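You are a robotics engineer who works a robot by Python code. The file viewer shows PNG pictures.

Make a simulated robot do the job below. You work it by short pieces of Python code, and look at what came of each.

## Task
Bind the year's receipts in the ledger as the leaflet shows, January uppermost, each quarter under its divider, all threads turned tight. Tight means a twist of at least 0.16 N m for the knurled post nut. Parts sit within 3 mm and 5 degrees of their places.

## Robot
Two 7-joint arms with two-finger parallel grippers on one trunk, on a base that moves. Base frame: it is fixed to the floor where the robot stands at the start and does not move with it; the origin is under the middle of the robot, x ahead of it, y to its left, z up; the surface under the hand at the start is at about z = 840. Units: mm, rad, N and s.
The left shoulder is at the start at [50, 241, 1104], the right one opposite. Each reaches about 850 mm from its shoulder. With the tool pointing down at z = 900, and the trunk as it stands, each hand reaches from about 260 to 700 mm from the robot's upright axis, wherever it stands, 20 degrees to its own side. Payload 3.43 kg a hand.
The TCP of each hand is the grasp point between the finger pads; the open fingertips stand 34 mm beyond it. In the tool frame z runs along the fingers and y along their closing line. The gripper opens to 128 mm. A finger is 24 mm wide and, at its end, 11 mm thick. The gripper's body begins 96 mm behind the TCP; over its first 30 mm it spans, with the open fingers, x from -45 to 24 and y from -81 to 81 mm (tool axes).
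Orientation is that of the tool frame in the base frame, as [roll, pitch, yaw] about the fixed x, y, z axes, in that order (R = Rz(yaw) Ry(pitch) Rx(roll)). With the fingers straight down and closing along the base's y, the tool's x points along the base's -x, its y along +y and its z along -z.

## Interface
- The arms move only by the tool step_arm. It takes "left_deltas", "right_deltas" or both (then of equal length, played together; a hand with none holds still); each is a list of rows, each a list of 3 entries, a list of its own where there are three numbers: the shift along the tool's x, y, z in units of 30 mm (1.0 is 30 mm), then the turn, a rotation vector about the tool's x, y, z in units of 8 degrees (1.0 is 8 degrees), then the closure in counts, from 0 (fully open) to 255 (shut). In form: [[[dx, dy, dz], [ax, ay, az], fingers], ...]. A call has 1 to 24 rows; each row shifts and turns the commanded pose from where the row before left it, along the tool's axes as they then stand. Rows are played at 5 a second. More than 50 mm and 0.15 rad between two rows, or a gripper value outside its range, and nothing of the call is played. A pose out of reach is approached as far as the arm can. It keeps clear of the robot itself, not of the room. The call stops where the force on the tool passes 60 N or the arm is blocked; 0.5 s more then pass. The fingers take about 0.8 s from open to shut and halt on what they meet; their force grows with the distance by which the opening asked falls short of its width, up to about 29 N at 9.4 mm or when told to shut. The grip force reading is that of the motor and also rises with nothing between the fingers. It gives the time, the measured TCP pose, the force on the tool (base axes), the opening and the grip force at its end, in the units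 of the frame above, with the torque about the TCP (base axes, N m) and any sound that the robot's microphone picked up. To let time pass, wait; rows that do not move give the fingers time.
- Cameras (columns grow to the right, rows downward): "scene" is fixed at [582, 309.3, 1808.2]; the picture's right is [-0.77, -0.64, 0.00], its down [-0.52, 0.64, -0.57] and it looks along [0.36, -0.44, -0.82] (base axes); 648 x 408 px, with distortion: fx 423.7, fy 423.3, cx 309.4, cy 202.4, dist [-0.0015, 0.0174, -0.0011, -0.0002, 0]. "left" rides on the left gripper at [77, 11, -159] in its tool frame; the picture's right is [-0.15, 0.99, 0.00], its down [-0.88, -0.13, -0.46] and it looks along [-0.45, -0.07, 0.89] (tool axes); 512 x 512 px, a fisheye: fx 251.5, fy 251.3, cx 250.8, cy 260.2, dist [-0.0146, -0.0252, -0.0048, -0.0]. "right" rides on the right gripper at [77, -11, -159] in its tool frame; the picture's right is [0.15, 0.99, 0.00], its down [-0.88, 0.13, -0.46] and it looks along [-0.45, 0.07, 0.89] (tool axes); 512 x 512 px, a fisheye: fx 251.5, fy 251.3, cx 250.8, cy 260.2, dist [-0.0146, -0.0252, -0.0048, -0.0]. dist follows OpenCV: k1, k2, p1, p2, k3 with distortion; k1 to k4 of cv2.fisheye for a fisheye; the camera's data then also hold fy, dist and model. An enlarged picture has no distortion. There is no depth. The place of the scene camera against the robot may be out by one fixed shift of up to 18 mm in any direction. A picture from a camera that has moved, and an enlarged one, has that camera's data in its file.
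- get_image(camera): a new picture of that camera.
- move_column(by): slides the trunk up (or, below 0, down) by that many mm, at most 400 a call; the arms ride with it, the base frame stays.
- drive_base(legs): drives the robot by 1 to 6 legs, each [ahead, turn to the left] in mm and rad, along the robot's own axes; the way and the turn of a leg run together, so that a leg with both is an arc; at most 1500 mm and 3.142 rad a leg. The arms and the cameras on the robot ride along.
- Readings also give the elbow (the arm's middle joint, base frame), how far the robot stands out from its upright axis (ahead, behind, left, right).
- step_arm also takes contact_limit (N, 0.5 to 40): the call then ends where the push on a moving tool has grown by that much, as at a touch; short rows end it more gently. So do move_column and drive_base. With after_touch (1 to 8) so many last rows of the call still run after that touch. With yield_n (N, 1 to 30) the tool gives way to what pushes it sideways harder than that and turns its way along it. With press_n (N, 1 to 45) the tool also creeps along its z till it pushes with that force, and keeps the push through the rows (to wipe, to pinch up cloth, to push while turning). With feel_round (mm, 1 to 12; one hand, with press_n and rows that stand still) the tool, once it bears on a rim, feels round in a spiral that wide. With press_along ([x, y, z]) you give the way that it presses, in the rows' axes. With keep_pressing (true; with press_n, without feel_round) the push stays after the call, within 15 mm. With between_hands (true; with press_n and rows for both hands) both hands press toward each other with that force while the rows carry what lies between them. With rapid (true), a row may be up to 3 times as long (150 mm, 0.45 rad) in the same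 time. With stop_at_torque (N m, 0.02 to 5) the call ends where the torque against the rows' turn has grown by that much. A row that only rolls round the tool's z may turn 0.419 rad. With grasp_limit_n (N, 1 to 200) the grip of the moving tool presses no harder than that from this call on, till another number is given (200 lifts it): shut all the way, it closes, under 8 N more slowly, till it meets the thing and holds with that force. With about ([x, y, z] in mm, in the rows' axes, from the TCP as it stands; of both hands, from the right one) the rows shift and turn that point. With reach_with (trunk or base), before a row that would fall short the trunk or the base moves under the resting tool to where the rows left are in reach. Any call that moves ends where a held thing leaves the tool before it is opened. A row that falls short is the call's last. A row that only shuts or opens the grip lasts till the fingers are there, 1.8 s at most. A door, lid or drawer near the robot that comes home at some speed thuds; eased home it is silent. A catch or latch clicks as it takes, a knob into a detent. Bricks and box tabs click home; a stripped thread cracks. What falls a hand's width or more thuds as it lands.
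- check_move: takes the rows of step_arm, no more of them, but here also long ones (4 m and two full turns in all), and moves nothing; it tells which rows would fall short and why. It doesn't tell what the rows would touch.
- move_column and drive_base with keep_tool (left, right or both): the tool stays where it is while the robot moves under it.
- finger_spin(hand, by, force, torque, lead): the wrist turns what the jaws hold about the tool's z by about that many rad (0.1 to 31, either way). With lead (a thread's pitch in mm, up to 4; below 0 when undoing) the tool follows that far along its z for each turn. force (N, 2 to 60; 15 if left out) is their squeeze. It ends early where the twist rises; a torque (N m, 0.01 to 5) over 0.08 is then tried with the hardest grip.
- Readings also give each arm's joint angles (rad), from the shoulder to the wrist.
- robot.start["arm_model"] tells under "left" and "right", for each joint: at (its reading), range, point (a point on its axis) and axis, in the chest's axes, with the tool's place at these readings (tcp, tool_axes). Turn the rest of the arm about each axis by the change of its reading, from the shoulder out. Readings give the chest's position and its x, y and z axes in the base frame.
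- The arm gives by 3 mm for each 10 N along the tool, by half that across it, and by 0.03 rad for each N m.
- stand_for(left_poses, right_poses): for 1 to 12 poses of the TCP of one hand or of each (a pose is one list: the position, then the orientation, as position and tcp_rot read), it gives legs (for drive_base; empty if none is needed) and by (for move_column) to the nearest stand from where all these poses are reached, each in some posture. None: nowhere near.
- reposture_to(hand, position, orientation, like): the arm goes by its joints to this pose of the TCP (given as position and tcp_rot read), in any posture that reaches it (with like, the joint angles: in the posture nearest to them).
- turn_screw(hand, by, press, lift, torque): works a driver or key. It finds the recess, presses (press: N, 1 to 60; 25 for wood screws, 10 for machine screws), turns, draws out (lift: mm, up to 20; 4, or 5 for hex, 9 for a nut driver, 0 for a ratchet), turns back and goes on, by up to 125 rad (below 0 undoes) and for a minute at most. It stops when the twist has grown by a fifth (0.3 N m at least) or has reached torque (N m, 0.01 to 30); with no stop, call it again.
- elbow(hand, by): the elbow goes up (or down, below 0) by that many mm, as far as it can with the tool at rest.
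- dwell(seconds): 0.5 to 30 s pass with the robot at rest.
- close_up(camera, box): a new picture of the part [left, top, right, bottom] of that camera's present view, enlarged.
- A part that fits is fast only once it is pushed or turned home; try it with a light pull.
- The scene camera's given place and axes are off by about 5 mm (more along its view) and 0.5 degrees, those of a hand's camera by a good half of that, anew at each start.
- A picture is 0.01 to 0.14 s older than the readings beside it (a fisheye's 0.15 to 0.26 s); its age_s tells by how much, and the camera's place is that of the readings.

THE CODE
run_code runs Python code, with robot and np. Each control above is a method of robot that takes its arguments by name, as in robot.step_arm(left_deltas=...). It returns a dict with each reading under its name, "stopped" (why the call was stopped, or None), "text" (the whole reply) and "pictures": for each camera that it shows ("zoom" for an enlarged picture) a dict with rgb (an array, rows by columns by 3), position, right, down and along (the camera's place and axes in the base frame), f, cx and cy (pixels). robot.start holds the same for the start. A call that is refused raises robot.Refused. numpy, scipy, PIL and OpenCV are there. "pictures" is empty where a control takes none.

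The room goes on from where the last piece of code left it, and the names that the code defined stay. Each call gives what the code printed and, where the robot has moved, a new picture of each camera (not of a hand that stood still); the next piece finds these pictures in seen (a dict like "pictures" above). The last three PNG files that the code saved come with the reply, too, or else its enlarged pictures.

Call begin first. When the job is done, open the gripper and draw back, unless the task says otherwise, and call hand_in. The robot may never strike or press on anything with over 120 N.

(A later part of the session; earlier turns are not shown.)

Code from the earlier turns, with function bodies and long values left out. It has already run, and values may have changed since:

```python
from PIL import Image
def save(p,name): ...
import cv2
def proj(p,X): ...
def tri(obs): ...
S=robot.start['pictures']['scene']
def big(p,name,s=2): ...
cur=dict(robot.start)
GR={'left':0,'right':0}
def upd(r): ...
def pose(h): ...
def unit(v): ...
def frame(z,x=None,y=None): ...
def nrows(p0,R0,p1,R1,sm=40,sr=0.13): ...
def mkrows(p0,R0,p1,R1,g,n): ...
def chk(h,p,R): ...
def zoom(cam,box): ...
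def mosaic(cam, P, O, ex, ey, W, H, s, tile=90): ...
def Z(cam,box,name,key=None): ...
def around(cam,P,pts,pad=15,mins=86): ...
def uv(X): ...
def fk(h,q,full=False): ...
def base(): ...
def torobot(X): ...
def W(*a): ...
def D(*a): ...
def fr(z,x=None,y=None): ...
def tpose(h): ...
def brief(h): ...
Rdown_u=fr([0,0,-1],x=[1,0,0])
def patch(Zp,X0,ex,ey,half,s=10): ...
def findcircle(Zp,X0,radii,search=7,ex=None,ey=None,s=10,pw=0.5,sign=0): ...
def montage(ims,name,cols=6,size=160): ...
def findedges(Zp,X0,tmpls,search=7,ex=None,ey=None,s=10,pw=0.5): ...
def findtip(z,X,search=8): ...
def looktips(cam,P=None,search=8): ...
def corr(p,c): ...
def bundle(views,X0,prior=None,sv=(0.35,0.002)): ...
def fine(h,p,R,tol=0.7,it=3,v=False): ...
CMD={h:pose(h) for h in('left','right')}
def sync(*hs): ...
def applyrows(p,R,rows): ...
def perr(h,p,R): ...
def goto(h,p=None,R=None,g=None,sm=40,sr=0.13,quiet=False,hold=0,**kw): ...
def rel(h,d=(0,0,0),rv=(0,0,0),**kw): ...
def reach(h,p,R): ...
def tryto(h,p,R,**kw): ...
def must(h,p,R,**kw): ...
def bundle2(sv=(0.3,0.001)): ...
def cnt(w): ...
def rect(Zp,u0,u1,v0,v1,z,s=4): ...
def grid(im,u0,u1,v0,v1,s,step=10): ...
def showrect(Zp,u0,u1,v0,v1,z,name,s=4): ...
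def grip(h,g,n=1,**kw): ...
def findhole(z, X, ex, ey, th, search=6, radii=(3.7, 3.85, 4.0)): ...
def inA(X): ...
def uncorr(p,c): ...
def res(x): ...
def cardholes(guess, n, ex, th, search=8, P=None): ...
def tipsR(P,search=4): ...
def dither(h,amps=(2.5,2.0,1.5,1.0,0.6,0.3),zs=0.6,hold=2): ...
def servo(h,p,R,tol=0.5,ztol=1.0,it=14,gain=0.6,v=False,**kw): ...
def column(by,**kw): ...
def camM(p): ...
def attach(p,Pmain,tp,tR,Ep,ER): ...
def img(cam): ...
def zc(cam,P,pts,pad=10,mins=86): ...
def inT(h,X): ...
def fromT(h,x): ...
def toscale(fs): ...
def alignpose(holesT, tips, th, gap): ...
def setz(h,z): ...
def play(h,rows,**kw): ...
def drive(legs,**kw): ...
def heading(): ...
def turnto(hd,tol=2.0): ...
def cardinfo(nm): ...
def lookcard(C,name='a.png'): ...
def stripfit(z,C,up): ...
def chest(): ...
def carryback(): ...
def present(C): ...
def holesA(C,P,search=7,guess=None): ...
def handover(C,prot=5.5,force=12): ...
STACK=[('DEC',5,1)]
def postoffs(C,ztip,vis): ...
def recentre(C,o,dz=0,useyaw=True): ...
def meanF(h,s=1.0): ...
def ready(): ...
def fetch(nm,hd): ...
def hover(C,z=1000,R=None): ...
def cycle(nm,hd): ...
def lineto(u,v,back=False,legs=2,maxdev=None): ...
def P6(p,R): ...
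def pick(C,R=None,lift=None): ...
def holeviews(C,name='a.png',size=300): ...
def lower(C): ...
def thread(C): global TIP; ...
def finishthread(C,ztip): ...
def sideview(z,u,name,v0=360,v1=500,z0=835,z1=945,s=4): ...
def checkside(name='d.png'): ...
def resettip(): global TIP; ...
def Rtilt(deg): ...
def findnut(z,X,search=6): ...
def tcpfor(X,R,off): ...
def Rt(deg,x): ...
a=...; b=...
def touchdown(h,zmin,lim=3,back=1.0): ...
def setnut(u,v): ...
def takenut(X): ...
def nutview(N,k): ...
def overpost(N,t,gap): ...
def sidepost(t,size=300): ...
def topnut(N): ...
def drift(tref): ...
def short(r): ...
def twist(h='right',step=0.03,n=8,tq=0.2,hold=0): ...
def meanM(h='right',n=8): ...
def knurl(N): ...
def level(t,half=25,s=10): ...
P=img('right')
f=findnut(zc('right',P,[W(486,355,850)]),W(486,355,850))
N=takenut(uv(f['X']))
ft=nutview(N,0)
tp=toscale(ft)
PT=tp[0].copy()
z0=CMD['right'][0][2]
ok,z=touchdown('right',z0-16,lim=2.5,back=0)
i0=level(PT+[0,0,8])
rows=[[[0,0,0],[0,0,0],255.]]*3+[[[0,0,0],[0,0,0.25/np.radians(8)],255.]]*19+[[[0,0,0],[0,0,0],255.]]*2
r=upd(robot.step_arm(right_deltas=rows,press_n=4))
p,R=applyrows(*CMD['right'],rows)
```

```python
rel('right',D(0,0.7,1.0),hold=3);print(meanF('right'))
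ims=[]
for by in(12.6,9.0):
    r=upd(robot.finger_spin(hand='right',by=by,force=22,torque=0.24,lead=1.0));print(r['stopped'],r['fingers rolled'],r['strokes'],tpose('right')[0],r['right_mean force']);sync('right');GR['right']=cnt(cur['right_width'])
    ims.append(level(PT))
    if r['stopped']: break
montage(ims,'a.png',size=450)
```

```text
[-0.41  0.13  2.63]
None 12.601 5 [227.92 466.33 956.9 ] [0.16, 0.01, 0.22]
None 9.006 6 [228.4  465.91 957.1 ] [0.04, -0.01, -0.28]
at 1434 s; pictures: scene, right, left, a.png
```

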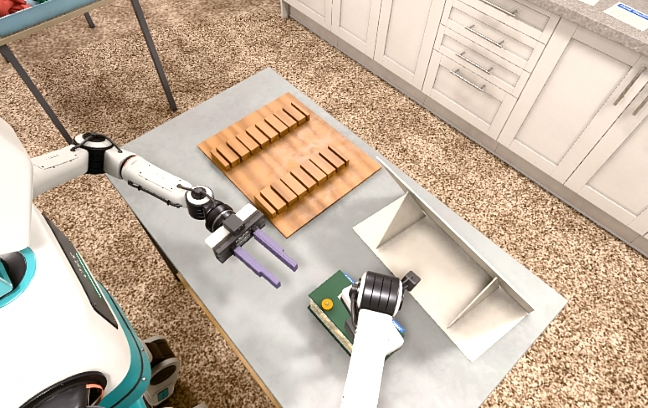

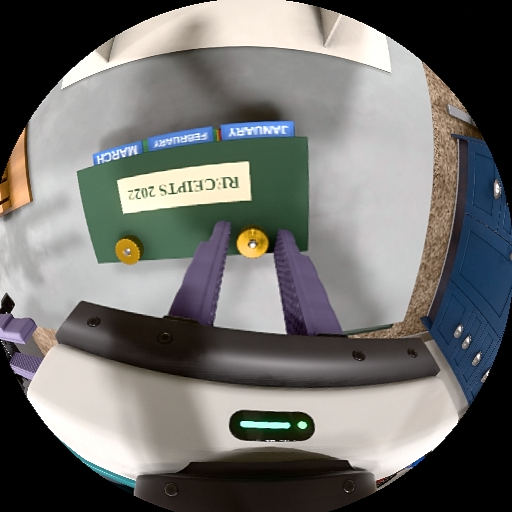

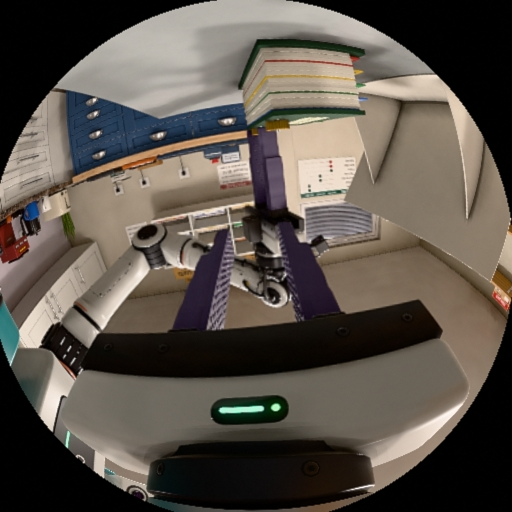

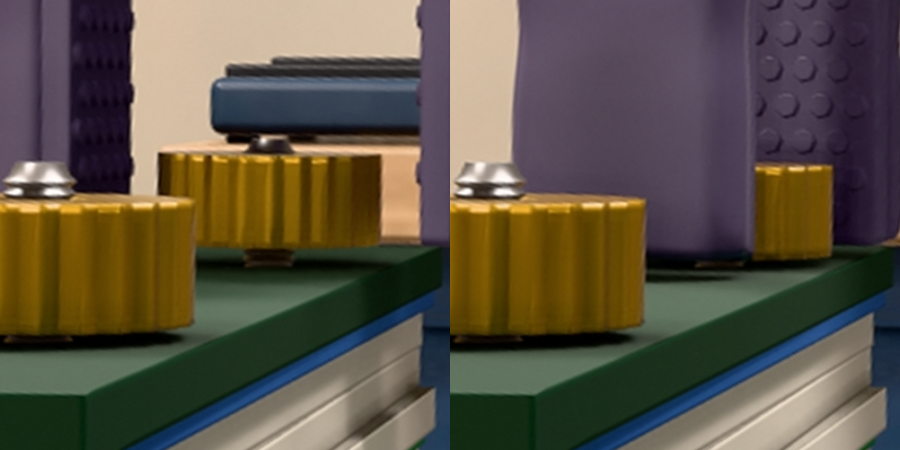

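```python
r=upd(robot.finger_spin(hand='right',by=3.0,force=25,torque=0.24,lead=1.0));print(r['stopped'],r['fingers rolled'],r['strokes'],tpose('right')[0],r['right_mean force'],r['right_joint angles']);sync('right');GR['right']=cnt(cur['right_width'])
print([k for k in r if 'sound' in k.lower() or 'heard' in k.lower()])
Image.fromarray(level(PT)).save('a.png')
```

```text
the twist at the wrist rose to the torque asked for 0.367 2 [228.42 465.81 957.1 ] [0.01, 0.01, 0.23] [1.098, 0.901, -0.956, 1.655, -1.836, 1.82, 1.255]
[]
at 1446 s; pictures: scene, right, a.png
```

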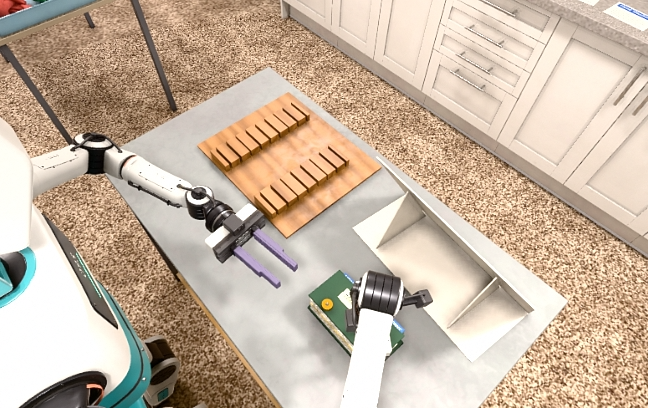

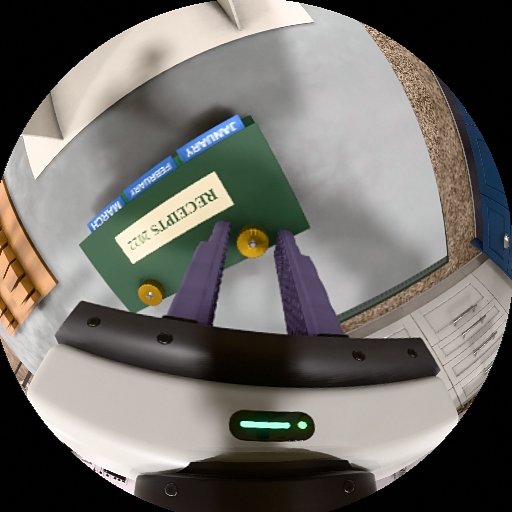

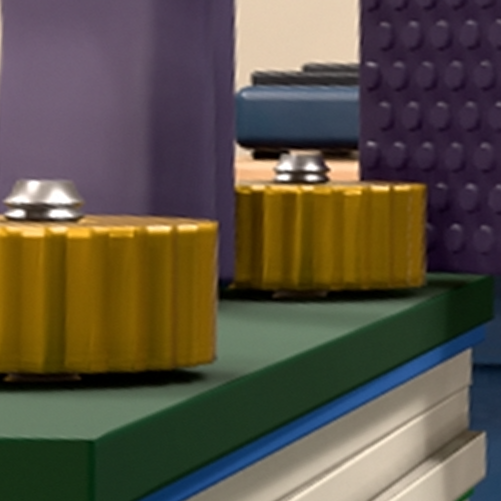

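```python
must('right',setz('right',1010),CMD['right'][1])
must('right',W(200,520,1060),fr([0,0,-1],x=[1,-0.3,0]));must('right',W(90,600,1080),Rdown_u)
outs=[]
for t,tc in((W(336.5,466.4,935),(500,540,1000)),(W(228.5,466.4,935),(392,540,1000))):
    r=tryto('left',W(tc),fr([-1,-0.22,0],x=[0,0,-1]),hold=2)
    if r is None: continue
    Pl=img('left');print(uv(Pl['position']));outs.append(level(t,20,14))
montage(outs,'a.png',size=560)
```

```text
left uvz [ 501.66  536.31 1002.1 ] z [-0.98 -0.22 -0.01] x [ 0.01  0.01 -1.  ] F [-0.46 -0.29  0.1 ] w 38.7 gf 0.0 q [ 0.68  0.78 -1.23  1.98 -0.46  0.22  1.34] stop None
   err [ 1.66 -3.69  2.1 ] [ 0.3  -0.33  0.28]
[658.61 566.44 922.4 ]
left uvz [ 392.56  537.31 1002.6 ] z [-0.98 -0.22 -0.01] x [ 0.01  0.01 -1.  ] F [-0.44 -0.38 -0.9 ] w 38.7 gf 0.0 q [ 0.82  0.46 -1.4   1.84 -0.46  0.01  1.36] stop None
   err [ 0.56 -2.69  2.6 ] [ 0.33 -0.3   0.22]
[550.61 566.44 922.4 ]
at 1454 s; pictures: scene, right, left, a.png
```

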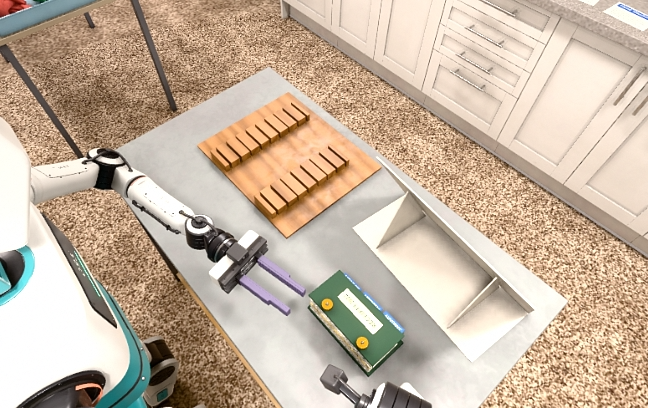

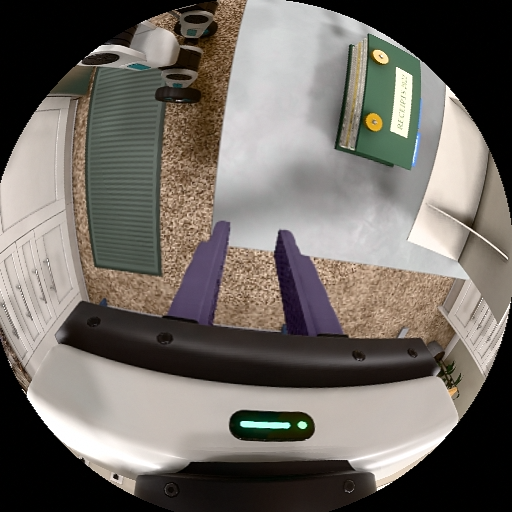

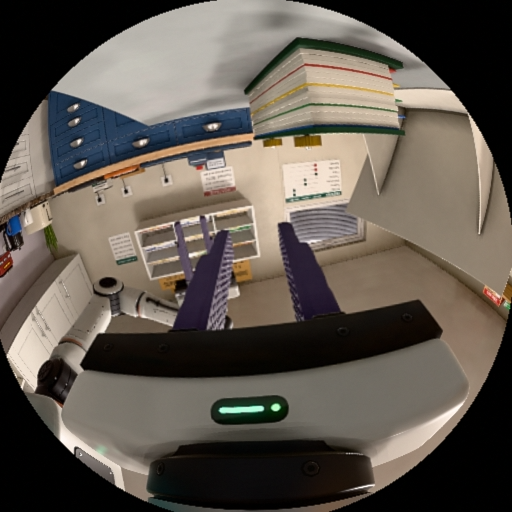

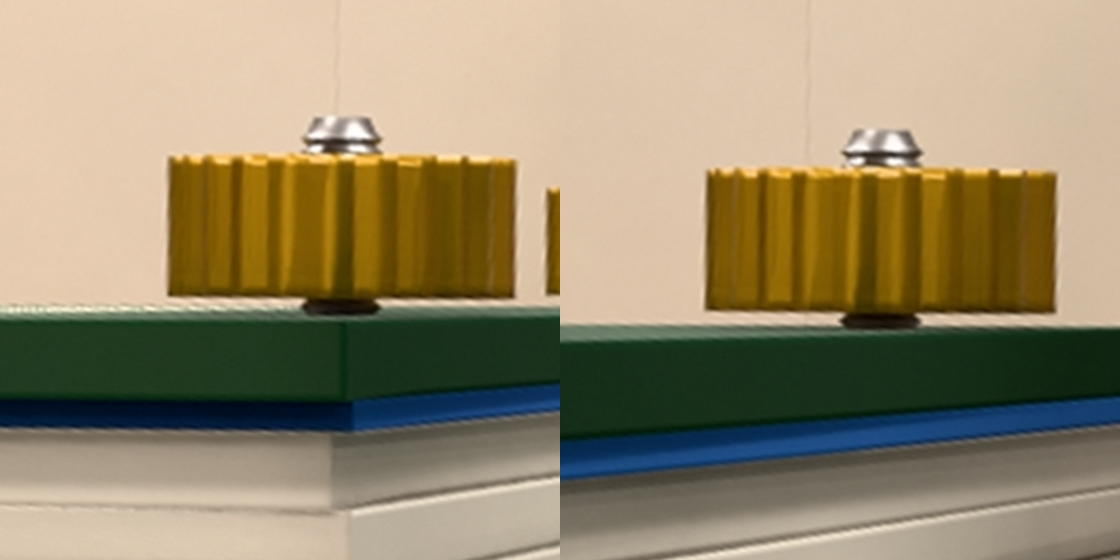

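```python
must('left',W(520,540,1040),fr([-1,-0.15,-0.25],x=[0.2,0,-1]))
must('left',W(660,540,1080),fr([-0.7,-0.05,-0.7],x=[0.2,-0.8,-0.3]))
must('left',W(780,600,1150),fr([0,0,-1],x=[-0.7,-0.7,0]),g=0,hold=3,quiet=False)
must('right',W(260,560,1080),Rdown_u,g=0,hold=3)
P=img('right');zt=zc('right',P,[W(175,365,920),W(390,490,920),W(175,490,845),W(390,490,845)],pad=8);save(zt,'a.png')
must('right',W(120,660,1180),fr([0,0,-1],x=[0.7,0.7,0]),hold=3,quiet=False)
upd(robot.dwell(seconds=2))
S2=robot.get_image(camera='scene')['pictures']['scene']
a=np.asarray(S['rgb']).astype(np.uint8)[60:400,180:580];b=np.asarray(S2['rgb']).astype(np.uint8)[60:400,180:580]
Image.fromarray(np.hstack([a,b,cv2.addWeighted(a,.5,b,.5,0)])).save('b.png')
print(cur['left_width'],cur['right_width'],STACK)
```

```text
left uvz [ 779.57  596.07 1153.3 ] z [ 0.    0.01 -1.  ] x [-0.7  -0.71 -0.  ] F [ 0.02 -0.1   0.6 ] w 127.7 gf 0.1 q [ 2.27  0.99 -1.74  2.08 -1.03  1.75  0.36] stop None
   err [-0.43 -3.93  3.3 ] [ 0.31 -0.02  0.18]
NOT MOVED right hand would fall short: row 7 (row 7: joint 1, 6 at its end (1 is at the shoulder); short by 28.0 mm and 0.105 rad; another posture of the arm reaches the last pose; with reach_with the robot looks for a place from which the rows are in reach)
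Traceback (most recent call last):
  File "code115", line 7, in <module>
    must('right',W(120,660,1180),fr([0,0,-1],x=[0.7,0.7,0]),hold=3,quiet=False)
    ~~~~^^^^^^^^^^^^^^^^^^^^^^^^^^^^^^^^^^^^^^^^^^^^^^^^^^^^^^^^^^^^^^^^^^^^^^^
  File "code24", line 46, in must
    if r is None or r['stopped']: raise RuntimeError('move failed '+h)
                                  ^^^^^^^^^^^^^^^^^^^^^^^^^^^^^^^^^^^^
RuntimeError: move failed right
at 1462 s; pictures: scene, right, left, a.png
```

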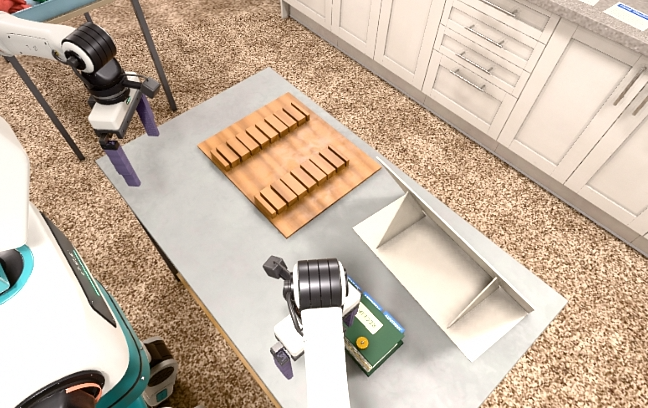

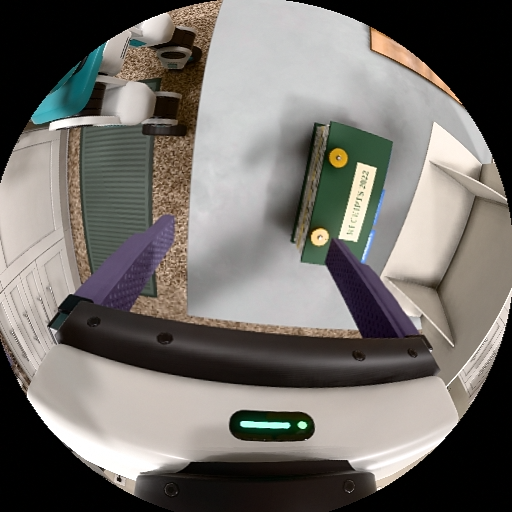

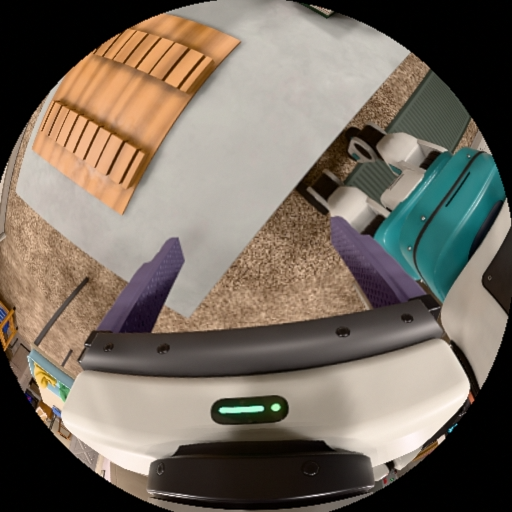

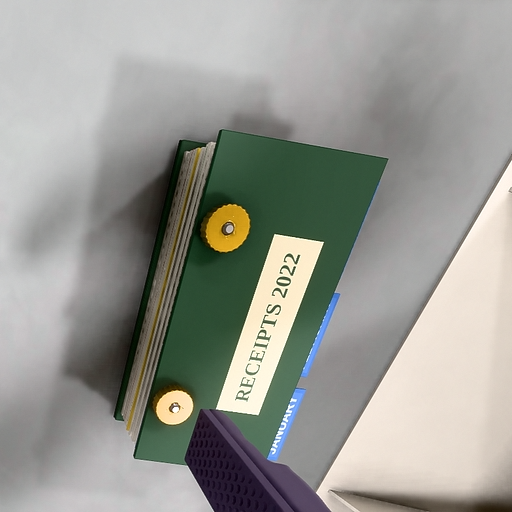

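```python
must('right',W(60,590,1100),Rdown_u,hold=3,quiet=False)
upd(robot.dwell(seconds=2))
S2=robot.get_image(camera='scene')['pictures']['scene']
a=np.asarray(S['rgb']).astype(np.uint8)[60:400,180:580];b=np.asarray(S2['rgb']).astype(np.uint8)[60:400,180:580]
Image.fromarray(np.hstack([a,b,cv2.addWeighted(a,.5,b,.5,0)])).save('b.png')
save(zoom('scene',[295,260,415,380]),'a.png')
print(cur['left_width'],cur['right_width'],[s[0] for s in STACK])
```

```text
right uvz [  60.18  590.49 1097.6 ] z [-0. -0. -1.] x [ 1. -0. -0.] F [0.69 0.12 0.3 ] w 127.5 gf 0.1 q [ 1.51  1.49 -1.11  1.78 -1.49  1.96 -1.29] stop None
   err [ 0.18  0.49 -2.4 ] [-0.09  0.11 -0.06]
127.7 127.5 ['DEC', 'NOV', 'OCT', 'Q4', 'SEP', 'AUG', 'JUL', 'Q3', 'JUN', 'MAY', 'APR', 'Q2', 'MAR', 'FEB', 'JAN', 'Q1', 'COVER']
at 1466 s; pictures: scene, right, b.png, a.png
```

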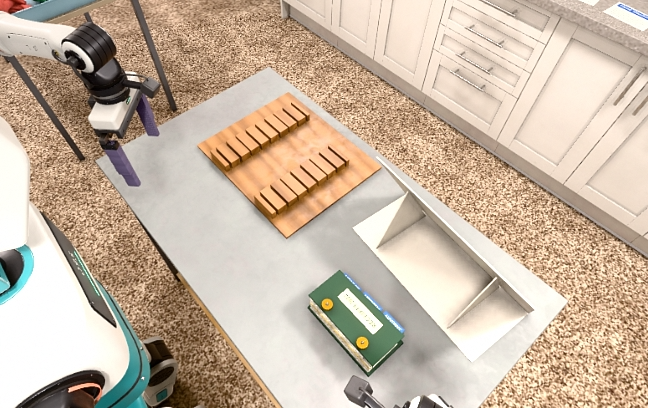

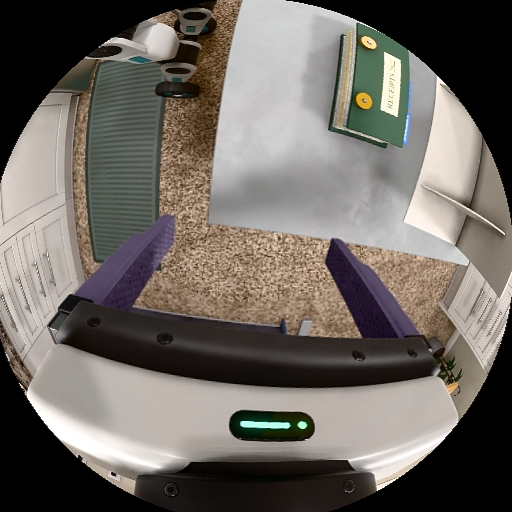

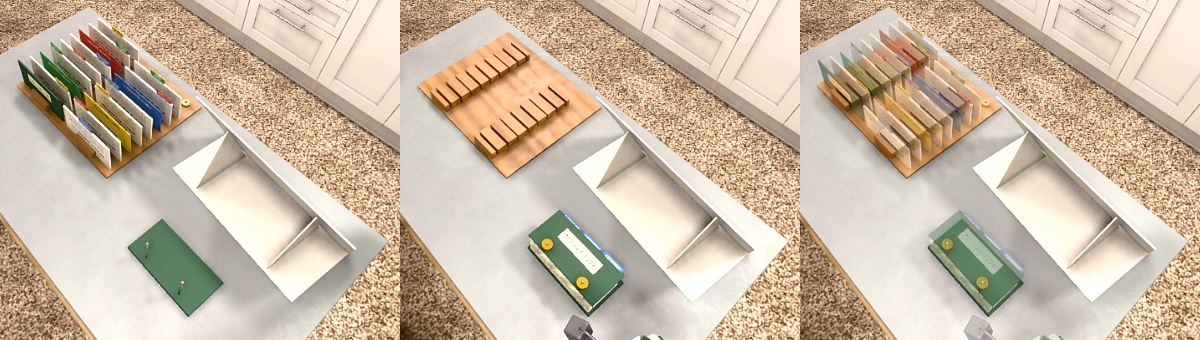

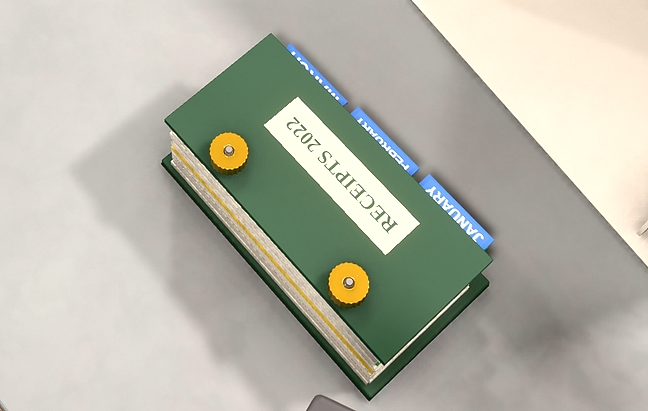

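Request:
hand_in()

```text
Handed in.
```

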